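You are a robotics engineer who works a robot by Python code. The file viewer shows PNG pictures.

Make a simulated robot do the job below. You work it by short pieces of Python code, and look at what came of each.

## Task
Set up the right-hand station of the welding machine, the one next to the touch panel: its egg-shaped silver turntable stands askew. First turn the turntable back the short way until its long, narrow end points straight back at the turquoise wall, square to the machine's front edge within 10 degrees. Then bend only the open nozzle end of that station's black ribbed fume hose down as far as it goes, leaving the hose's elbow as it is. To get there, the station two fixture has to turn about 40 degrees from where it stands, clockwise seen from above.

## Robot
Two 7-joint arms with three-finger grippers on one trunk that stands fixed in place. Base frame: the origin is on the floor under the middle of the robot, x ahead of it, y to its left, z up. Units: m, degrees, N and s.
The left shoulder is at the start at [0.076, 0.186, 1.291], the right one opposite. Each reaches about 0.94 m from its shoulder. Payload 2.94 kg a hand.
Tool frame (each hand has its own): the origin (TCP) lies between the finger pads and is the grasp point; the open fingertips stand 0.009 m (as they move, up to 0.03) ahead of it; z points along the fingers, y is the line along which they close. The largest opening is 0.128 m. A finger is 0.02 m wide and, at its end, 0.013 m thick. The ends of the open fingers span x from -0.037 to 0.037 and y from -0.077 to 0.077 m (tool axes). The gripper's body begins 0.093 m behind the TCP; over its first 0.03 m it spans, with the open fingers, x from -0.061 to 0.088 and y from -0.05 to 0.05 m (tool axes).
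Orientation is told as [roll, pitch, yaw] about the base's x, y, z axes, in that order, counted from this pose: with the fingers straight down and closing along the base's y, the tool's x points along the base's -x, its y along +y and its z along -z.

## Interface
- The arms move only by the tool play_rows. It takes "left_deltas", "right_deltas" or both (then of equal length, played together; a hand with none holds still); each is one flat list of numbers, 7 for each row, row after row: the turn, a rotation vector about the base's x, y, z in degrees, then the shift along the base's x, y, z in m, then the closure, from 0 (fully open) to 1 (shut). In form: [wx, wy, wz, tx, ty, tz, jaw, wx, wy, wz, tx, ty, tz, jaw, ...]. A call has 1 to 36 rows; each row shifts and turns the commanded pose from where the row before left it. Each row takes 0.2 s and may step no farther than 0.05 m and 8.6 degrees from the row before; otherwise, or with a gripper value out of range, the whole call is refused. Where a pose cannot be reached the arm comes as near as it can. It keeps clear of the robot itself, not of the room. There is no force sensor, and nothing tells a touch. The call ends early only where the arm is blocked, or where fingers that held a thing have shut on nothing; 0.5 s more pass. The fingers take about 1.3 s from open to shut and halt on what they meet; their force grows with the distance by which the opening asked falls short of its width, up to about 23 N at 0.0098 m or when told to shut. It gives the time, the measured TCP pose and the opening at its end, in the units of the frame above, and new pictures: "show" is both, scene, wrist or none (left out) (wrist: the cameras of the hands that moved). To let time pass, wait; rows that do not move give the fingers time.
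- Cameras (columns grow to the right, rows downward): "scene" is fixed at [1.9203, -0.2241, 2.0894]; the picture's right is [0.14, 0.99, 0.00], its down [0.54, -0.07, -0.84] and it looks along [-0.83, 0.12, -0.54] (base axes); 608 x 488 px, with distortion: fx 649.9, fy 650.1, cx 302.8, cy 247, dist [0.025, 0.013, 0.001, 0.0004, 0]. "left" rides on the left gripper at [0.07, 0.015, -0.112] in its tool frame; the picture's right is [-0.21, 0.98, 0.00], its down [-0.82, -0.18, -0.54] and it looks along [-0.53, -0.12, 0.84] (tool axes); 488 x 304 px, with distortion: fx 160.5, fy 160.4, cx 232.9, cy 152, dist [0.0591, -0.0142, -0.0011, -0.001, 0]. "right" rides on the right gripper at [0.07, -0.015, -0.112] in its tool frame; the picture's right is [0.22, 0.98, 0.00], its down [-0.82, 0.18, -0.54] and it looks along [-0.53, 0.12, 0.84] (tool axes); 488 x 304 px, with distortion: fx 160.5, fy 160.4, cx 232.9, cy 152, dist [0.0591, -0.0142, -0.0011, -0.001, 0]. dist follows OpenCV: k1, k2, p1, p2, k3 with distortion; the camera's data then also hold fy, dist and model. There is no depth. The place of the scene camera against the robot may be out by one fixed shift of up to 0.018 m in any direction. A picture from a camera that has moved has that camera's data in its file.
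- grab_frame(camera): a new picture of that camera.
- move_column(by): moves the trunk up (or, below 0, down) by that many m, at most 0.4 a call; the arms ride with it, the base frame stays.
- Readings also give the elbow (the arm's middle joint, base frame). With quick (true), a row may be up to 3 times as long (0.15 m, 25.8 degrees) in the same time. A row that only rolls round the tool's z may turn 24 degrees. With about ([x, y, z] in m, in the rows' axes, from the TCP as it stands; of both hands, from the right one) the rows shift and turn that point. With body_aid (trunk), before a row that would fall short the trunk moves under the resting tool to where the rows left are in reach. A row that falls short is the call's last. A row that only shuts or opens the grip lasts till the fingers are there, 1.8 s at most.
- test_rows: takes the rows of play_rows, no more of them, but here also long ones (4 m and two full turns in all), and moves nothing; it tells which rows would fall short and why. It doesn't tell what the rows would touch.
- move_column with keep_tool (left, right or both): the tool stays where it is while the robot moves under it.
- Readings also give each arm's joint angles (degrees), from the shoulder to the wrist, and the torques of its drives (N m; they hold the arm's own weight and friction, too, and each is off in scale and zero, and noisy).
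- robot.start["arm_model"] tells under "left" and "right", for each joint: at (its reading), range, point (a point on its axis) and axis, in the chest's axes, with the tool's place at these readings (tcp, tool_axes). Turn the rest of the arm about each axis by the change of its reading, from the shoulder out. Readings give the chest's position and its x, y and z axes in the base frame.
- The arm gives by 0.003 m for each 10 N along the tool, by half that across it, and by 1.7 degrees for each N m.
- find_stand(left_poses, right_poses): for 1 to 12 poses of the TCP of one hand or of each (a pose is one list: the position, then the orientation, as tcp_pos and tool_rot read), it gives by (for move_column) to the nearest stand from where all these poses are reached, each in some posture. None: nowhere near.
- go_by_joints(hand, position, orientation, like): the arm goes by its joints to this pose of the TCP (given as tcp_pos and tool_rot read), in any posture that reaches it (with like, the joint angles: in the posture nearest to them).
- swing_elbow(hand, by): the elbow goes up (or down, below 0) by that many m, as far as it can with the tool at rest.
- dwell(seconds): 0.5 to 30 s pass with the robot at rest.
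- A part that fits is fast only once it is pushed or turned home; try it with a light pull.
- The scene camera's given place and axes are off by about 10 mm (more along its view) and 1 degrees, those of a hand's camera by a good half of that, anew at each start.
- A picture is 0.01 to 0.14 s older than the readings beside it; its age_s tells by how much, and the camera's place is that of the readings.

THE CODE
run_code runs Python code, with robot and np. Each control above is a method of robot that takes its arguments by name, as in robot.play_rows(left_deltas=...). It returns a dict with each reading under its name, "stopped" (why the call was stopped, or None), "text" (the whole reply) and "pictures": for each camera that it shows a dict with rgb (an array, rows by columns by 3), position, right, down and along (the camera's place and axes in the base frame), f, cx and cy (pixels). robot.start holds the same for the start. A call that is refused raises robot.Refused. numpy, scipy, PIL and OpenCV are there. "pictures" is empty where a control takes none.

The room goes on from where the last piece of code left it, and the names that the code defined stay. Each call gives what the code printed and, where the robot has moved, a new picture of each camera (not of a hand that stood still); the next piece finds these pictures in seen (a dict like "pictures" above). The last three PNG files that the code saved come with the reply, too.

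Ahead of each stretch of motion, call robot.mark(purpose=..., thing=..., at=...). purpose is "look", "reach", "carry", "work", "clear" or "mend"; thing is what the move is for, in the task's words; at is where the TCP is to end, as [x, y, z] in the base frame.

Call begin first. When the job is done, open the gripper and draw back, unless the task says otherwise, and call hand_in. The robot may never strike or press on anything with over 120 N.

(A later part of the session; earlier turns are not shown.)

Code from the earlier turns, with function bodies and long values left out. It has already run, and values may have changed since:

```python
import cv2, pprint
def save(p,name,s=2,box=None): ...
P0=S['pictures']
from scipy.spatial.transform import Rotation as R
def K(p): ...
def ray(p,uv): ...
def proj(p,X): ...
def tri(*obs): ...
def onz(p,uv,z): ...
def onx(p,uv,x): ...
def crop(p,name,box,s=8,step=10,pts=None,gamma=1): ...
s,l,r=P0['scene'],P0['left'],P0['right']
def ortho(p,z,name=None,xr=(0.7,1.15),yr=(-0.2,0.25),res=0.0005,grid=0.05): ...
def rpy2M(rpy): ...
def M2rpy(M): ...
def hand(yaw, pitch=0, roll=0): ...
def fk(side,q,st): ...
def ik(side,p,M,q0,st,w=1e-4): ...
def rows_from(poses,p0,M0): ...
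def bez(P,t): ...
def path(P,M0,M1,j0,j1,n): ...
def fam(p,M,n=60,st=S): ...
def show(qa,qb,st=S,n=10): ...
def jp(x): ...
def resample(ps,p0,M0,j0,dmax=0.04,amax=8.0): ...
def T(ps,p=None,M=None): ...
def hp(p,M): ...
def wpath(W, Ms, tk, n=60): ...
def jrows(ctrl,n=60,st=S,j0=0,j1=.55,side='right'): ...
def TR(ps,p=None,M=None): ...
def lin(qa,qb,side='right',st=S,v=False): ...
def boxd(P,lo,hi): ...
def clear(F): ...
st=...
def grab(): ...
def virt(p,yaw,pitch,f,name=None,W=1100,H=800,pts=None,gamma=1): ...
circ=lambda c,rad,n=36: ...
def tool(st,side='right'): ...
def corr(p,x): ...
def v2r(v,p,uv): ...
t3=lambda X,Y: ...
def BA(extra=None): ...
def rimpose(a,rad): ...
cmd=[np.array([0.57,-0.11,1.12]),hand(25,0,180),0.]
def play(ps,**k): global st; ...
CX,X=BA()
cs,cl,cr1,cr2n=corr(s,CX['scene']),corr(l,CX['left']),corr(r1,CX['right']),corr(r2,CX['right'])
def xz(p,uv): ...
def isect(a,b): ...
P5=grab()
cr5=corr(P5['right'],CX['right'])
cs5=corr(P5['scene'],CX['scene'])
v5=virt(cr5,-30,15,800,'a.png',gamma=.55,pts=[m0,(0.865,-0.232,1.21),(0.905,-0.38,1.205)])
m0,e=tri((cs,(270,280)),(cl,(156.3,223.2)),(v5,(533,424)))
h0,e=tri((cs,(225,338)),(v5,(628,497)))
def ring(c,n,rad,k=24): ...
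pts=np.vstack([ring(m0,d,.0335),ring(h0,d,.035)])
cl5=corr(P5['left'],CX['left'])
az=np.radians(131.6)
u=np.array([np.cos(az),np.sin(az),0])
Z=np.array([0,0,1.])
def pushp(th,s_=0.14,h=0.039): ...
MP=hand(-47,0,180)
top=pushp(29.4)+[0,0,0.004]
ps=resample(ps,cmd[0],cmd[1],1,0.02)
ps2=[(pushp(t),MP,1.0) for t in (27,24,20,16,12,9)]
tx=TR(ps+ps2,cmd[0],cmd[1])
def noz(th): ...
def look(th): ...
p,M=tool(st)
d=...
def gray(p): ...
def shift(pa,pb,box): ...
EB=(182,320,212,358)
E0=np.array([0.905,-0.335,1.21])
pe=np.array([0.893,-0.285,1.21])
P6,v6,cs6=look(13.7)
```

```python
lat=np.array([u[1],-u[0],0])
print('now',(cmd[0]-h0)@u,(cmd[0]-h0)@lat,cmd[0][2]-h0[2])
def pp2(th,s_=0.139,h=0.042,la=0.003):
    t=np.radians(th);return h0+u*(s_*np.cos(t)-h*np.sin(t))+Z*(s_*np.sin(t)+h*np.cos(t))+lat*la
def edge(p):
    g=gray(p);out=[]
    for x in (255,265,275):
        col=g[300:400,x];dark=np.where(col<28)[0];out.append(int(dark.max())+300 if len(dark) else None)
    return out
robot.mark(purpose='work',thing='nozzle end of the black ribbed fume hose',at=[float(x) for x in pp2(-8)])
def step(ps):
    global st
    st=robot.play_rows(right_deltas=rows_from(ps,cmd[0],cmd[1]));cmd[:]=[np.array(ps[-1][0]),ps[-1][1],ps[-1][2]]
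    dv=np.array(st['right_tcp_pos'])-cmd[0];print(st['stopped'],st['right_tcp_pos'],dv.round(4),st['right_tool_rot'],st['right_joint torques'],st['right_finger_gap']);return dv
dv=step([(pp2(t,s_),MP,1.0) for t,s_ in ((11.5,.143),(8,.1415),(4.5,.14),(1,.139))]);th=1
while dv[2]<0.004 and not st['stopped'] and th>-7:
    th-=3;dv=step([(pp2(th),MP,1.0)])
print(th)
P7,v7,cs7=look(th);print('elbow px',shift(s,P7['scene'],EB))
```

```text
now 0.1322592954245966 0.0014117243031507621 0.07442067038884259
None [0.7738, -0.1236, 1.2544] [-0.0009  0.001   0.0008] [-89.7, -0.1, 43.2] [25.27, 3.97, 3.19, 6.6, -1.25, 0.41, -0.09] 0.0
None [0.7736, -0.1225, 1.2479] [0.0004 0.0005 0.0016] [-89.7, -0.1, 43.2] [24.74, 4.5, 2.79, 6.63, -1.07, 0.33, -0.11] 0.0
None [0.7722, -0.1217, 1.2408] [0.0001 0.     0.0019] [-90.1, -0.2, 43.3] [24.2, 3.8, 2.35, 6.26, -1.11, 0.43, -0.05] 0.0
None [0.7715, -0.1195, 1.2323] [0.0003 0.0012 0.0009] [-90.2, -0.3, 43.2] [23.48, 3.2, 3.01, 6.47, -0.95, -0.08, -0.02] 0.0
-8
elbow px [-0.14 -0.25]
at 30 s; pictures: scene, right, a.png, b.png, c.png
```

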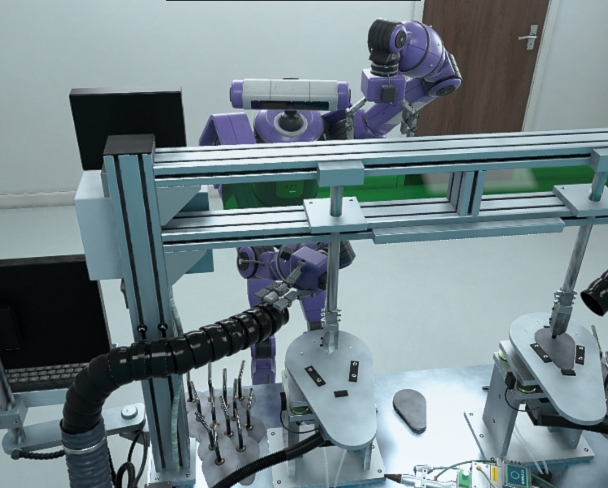

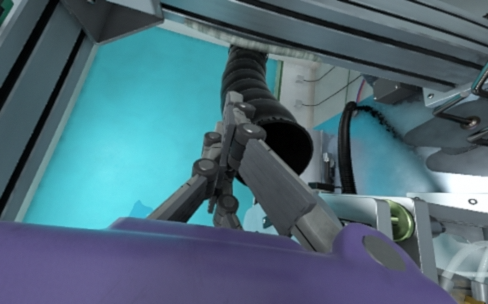

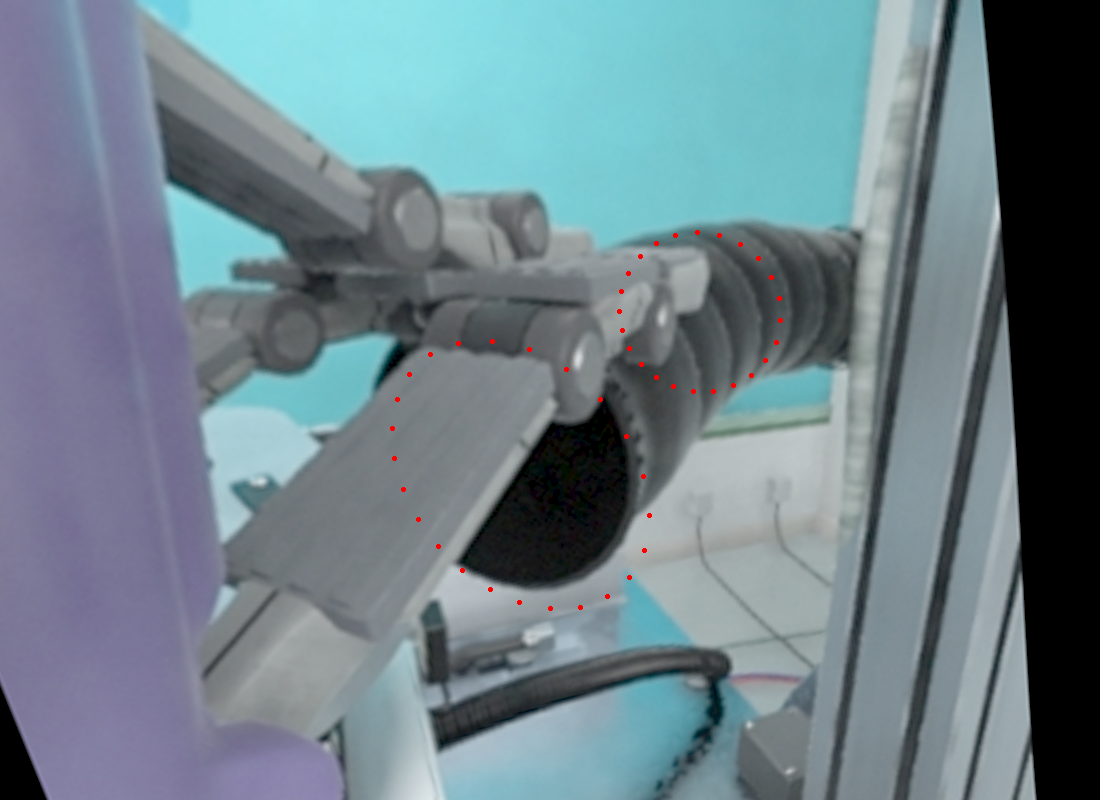

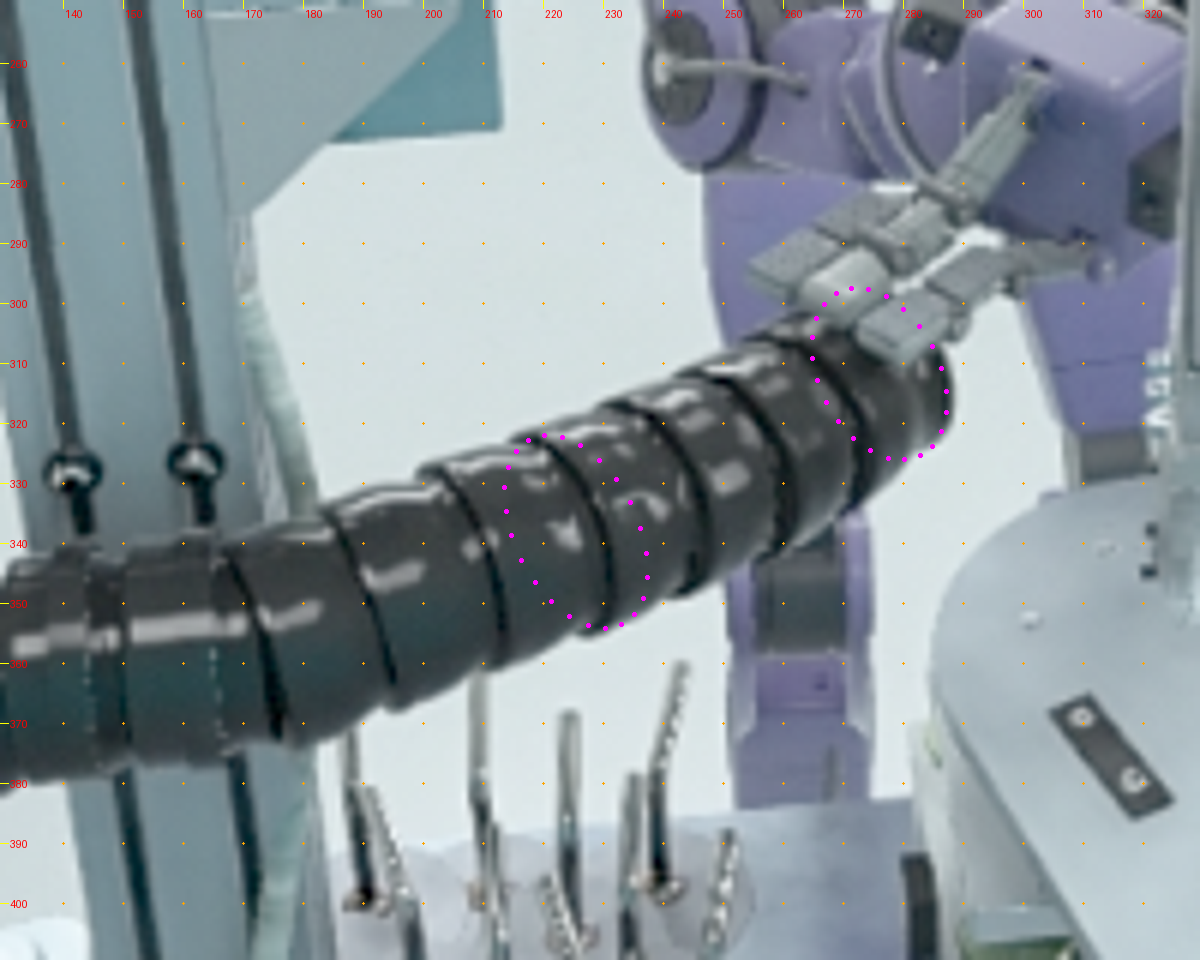

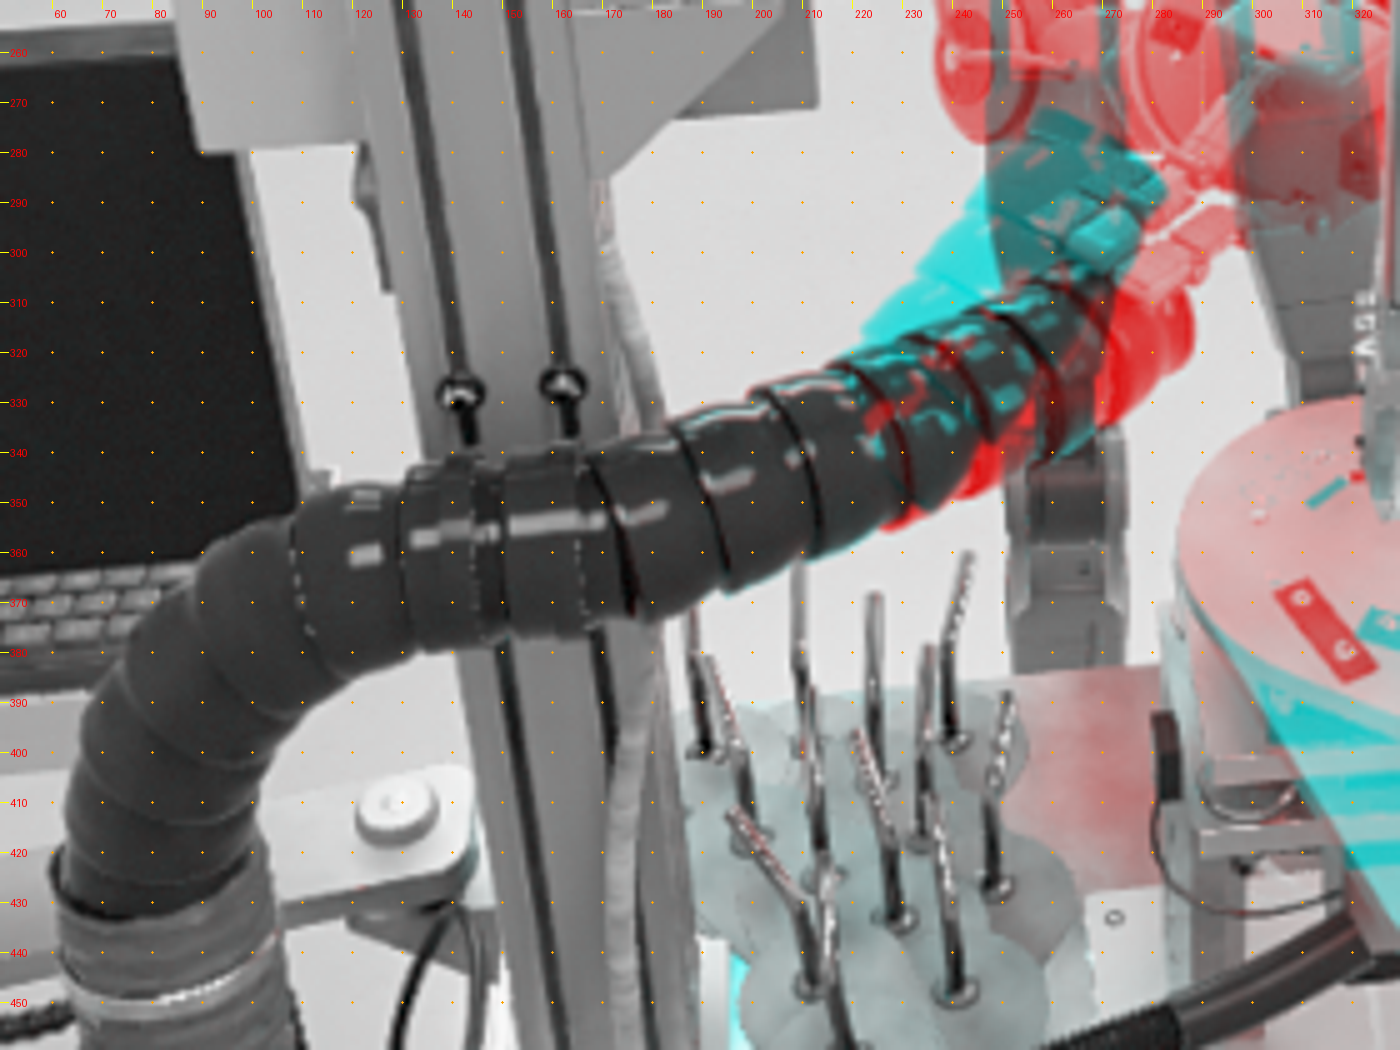

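```python
robot.mark(purpose='work',thing='nozzle end of the black ribbed fume hose',at=[float(x) for x in pp2(-24.8,la=0.004)])
pit=0
while dv[2]<0.0038 and not st['stopped'] and th>-24:
    th-=2.8;pit+=1.2;dv=step([(pp2(th,la=0.004),hand(-47,pit,180),1.0)])
print(th,pit)
P8,v8,cs8=look(th);print('elbow px',shift(s,P8['scene'],EB))
```

```text
None [0.77, -0.1205, 1.226] [-0.0013 -0.0011  0.0016] [-89.4, -0.2, 43.2] [24.64, 2.59, 2.68, 6.07, -0.56, 0.46, -0.11] 0.0
None [0.7693, -0.1192, 1.2175] [-0.0016 -0.0003  0.0002] [-88.0, -0.2, 43.0] [23.68, 3.42, 3.22, 6.09, -0.62, 0.36, -0.08] 0.0
None [0.7689, -0.1196, 1.2175] [-0.0019 -0.0008  0.0073] [-87.5, -0.6, 43.3] [16.48, 1.16, 3.14, 3.76, 0.84, -1.64, -0.24] 0.0
-16.400000000000002 3.5999999999999996
elbow px [-0.17 -0.25]
at 32 s; pictures: scene, right, a.png, b.png, c.png
```

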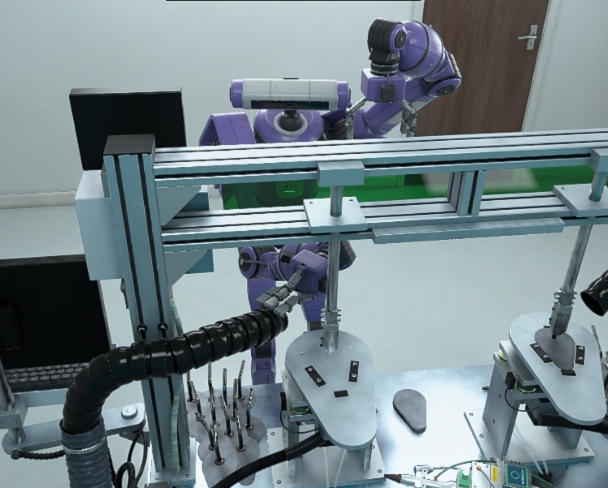

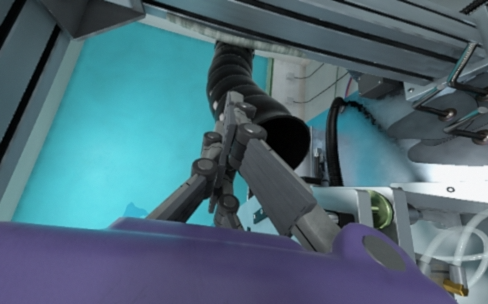

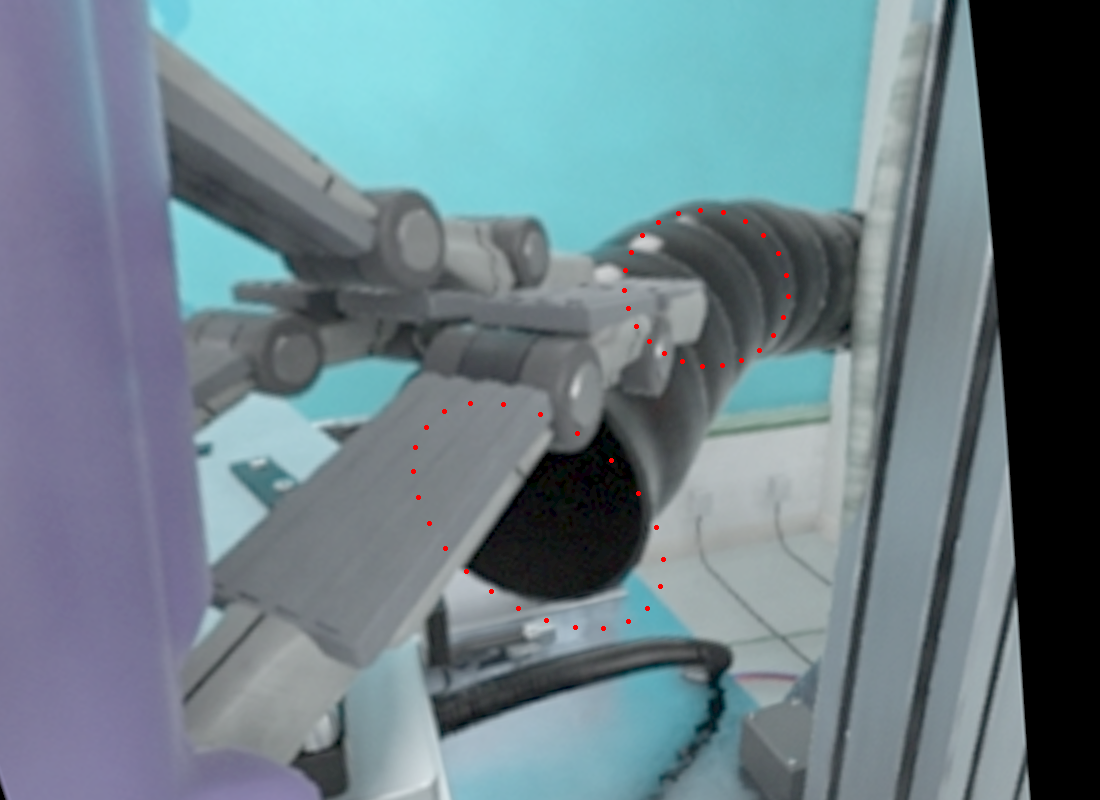

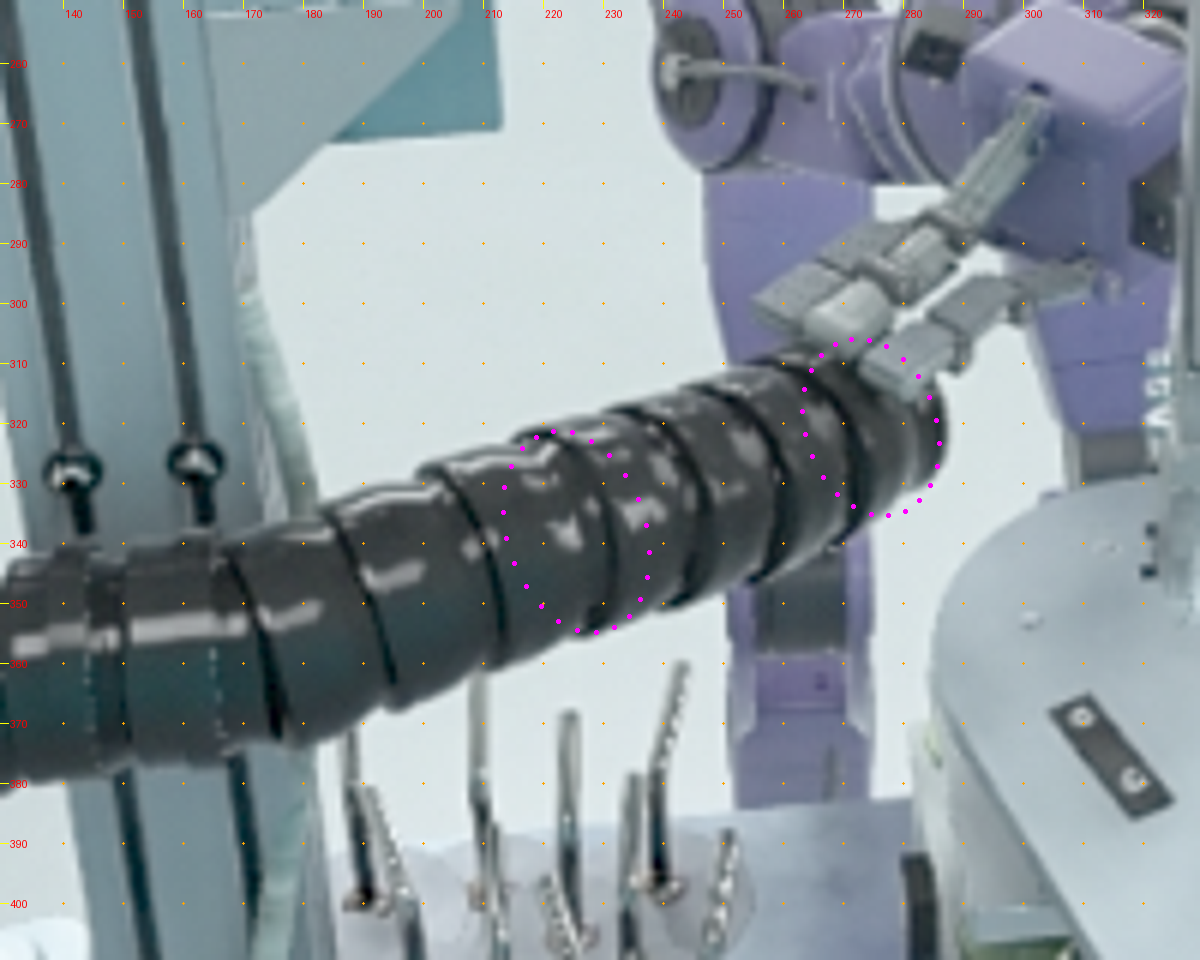

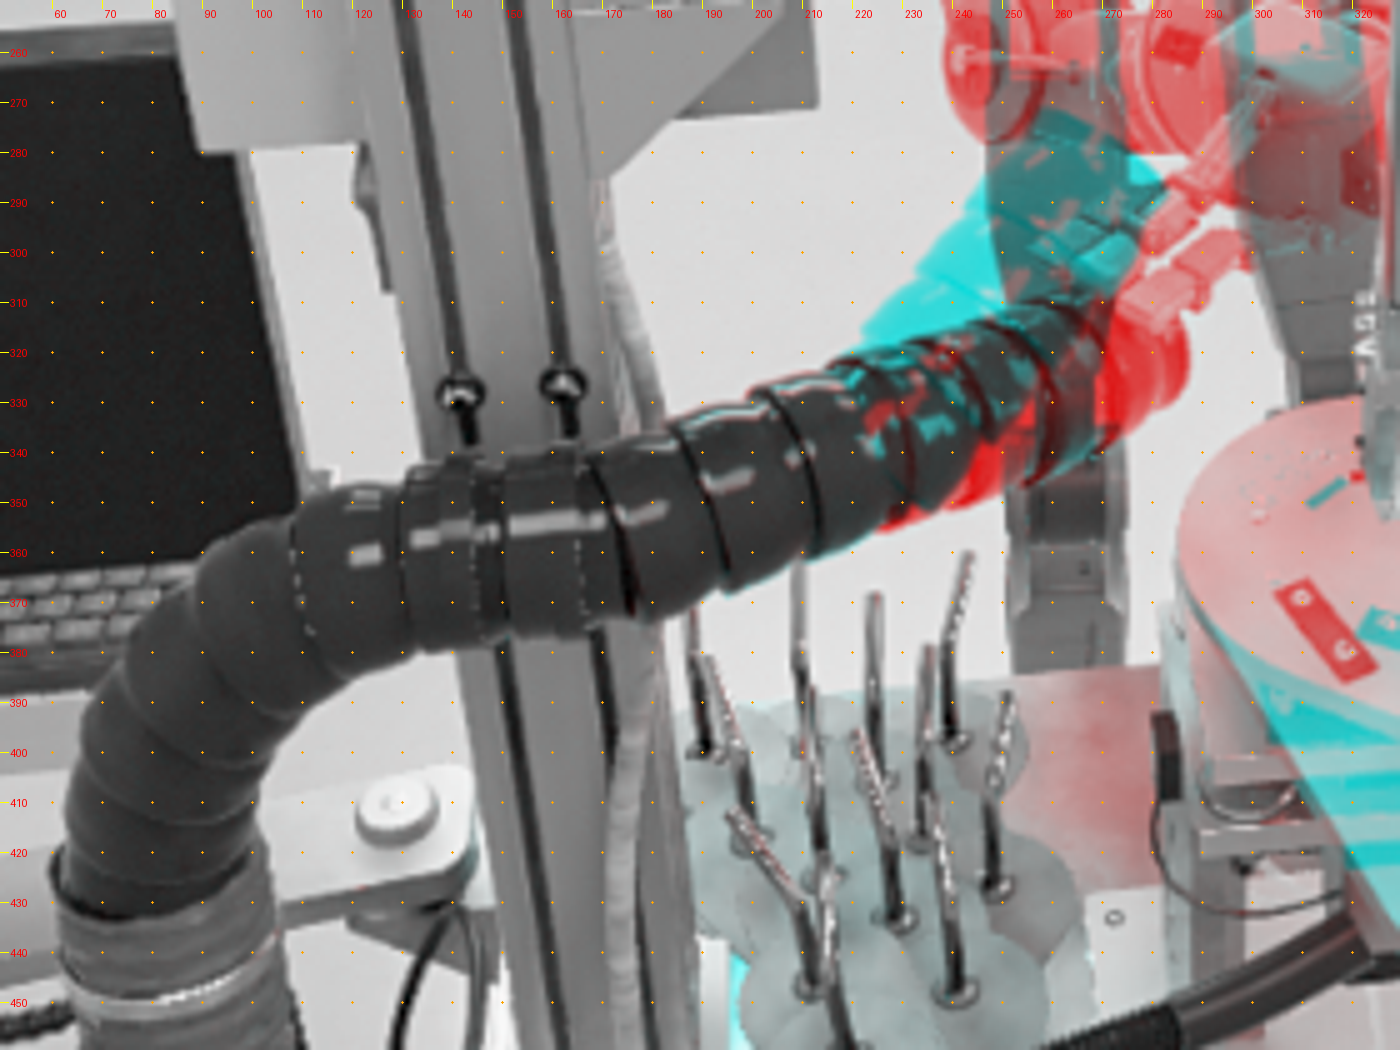

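```python
robot.mark(purpose='work',thing='nozzle end of the black ribbed fume hose',at=[0.769,-0.12,1.217])
dv=step([(cmd[0]-[0,0,0.004],cmd[1],1.0)])
P9=grab();NB=(238,312,275,352)
print('nozzle px',shift(P8['scene'],P9['scene'],NB),'earlier',shift(P7['scene'],P8['scene'],NB),'elbow px',shift(s,P9['scene'],EB))
```

```text
None [0.7688, -0.1197, 1.2171] [-0.002  -0.0009  0.0109] [-88.0, -0.6, 43.1] [13.84, 1.2, 3.53, 1.57, 1.81, -1.82, -0.22] 0.0
nozzle px [-0.04 -0.03] earlier [0.15 1.92] elbow px [-0.17 -0.29]
at 32 s; pictures: scene
```

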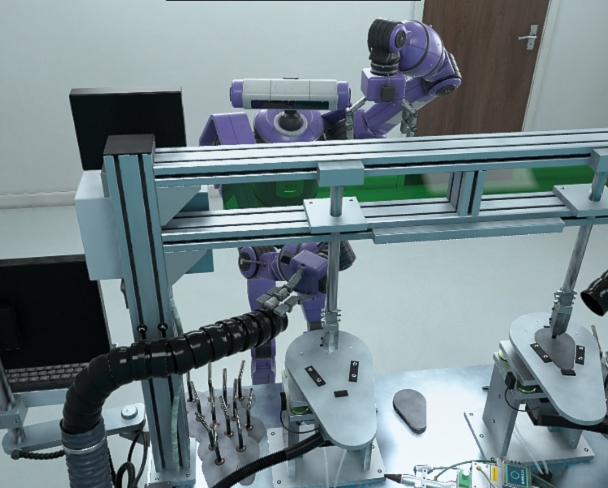

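```python
pu=np.array([0.768,-0.118,1.236]);pE=np.array([0.59,-0.03,1.24]);ME=hand(-22,0,180)
ps=[((cmd[0]+pu)/2,cmd[1],1.0),(pu,cmd[1],1.0)]
pp=path([pu,pu+0.02*u+0.025*Z,pu+0.11*u+0.015*Z,pE],cmd[1],ME,1,1,9)
ps+=[(p,M,j) for (p,M,_),j in zip(pp,[1,1,1,1,.8,.6,.4,.2,0])]
tx=TR(ps,cmd[0],cmd[1]);print(tx);assert 'every row' in tx
robot.mark(purpose='clear',thing='nozzle end of the black ribbed fume hose',at=[float(x) for x in pE])
play(ps)
P10,v10,cs10=look(-14.5)
print('nozzle px',shift(P9['scene'],P10['scene'],(232,322,262,356)),'elbow px',shift(s,P10['scene'],EB),'plate px',shift(P5['scene'],P10['scene'],(300,355,365,405)))
ortho(cs10,1.129,'d.png');save(P10['left'],'e.png',3);save(P10['scene'],'f.png',2.5)
```

```text
every row is in reach
None {'right_tcp_pos': [0.5908, -0.0301, 1.2369], 'right_tool_rot': [-89.9, 0.1, 68.0], 'right_finger_gap': 0.1279, 'right_joint angles': [59.1, 2.2, -30.6, 123.2, -57.6, -93.9, -56.5], 'right_joint torques': [18.97, -2.06, 2.68, 5.2, -1.11, 1.41, -0.01], 'right_elbow': [0.2956, -0.1382, 0.9769]} [0.0377, 0.0005, 1.2625]
nozzle px [0.01 0.  ] elbow px [-0.18 -0.25] plate px [0.02 0.06]
at 35 s; pictures: scene, right, d.png, e.png, f.png
```

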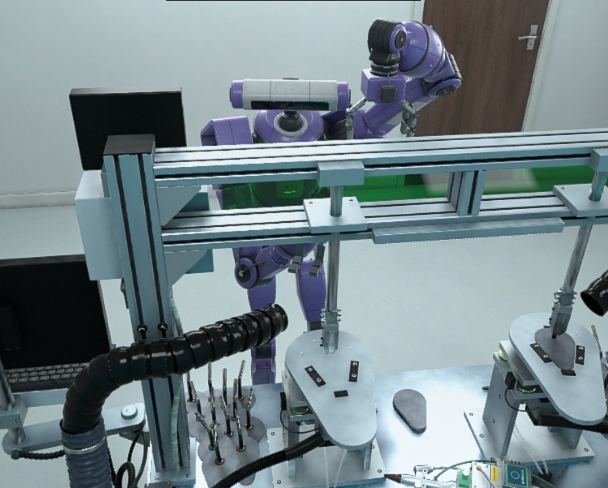

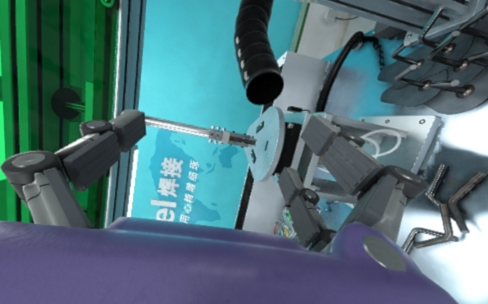

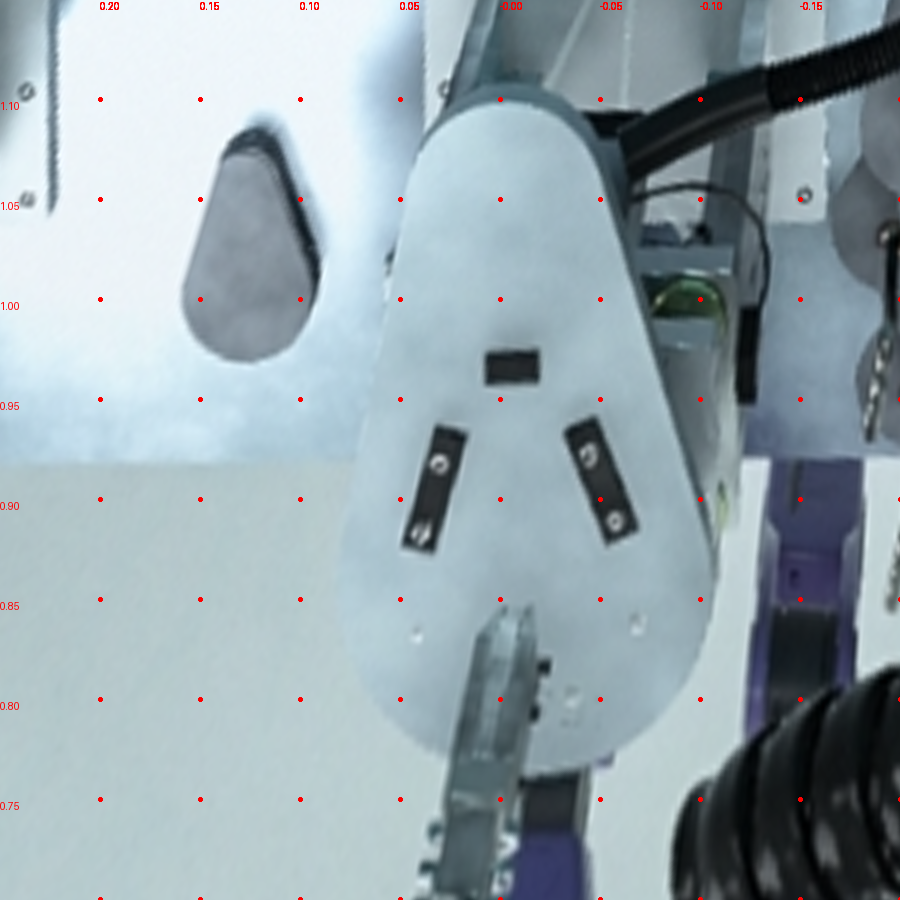

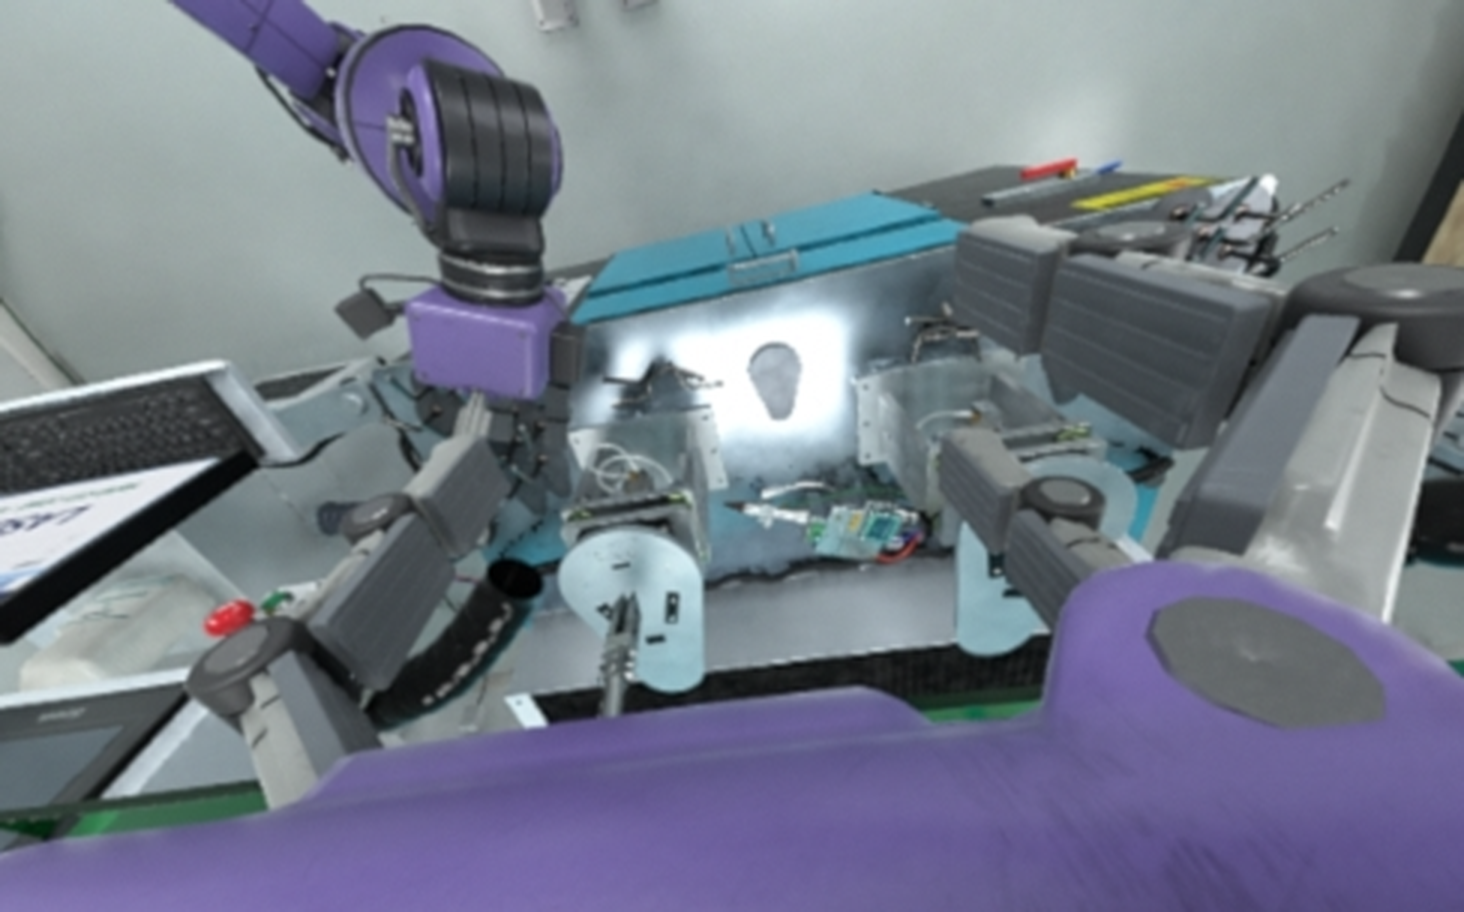

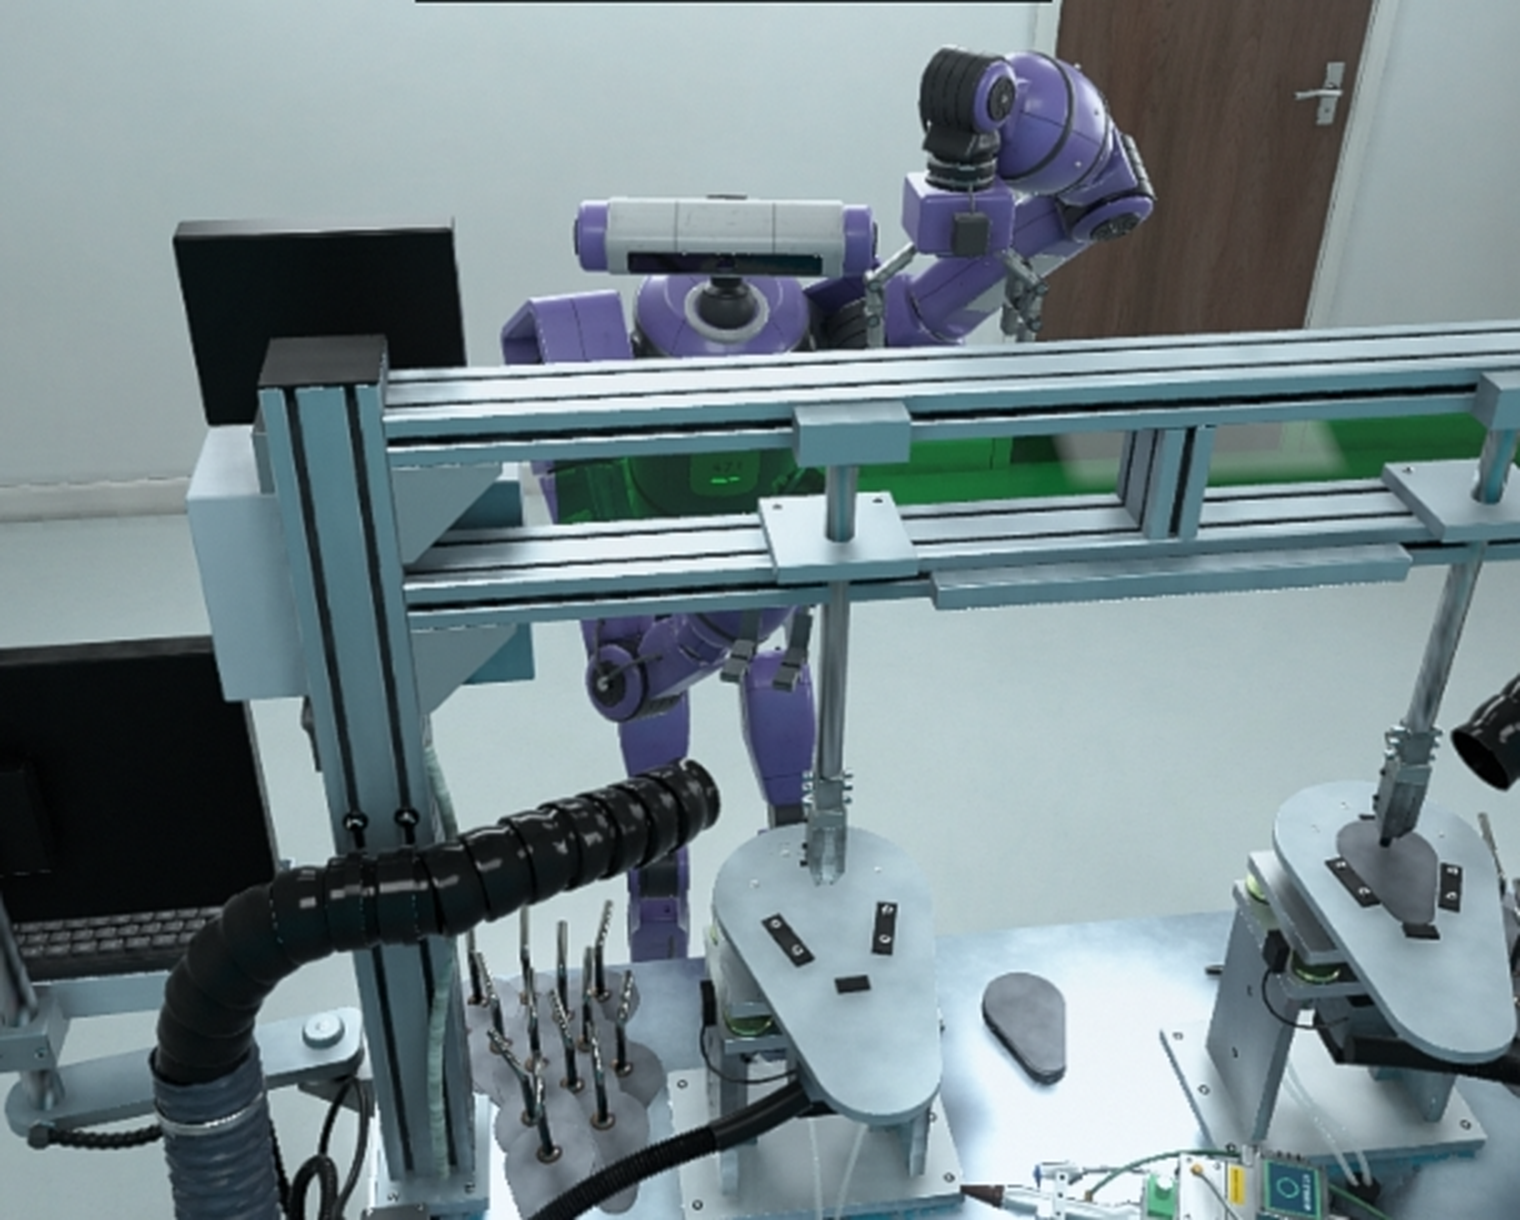

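Request:
hand_in()

```text
Handed in.
```

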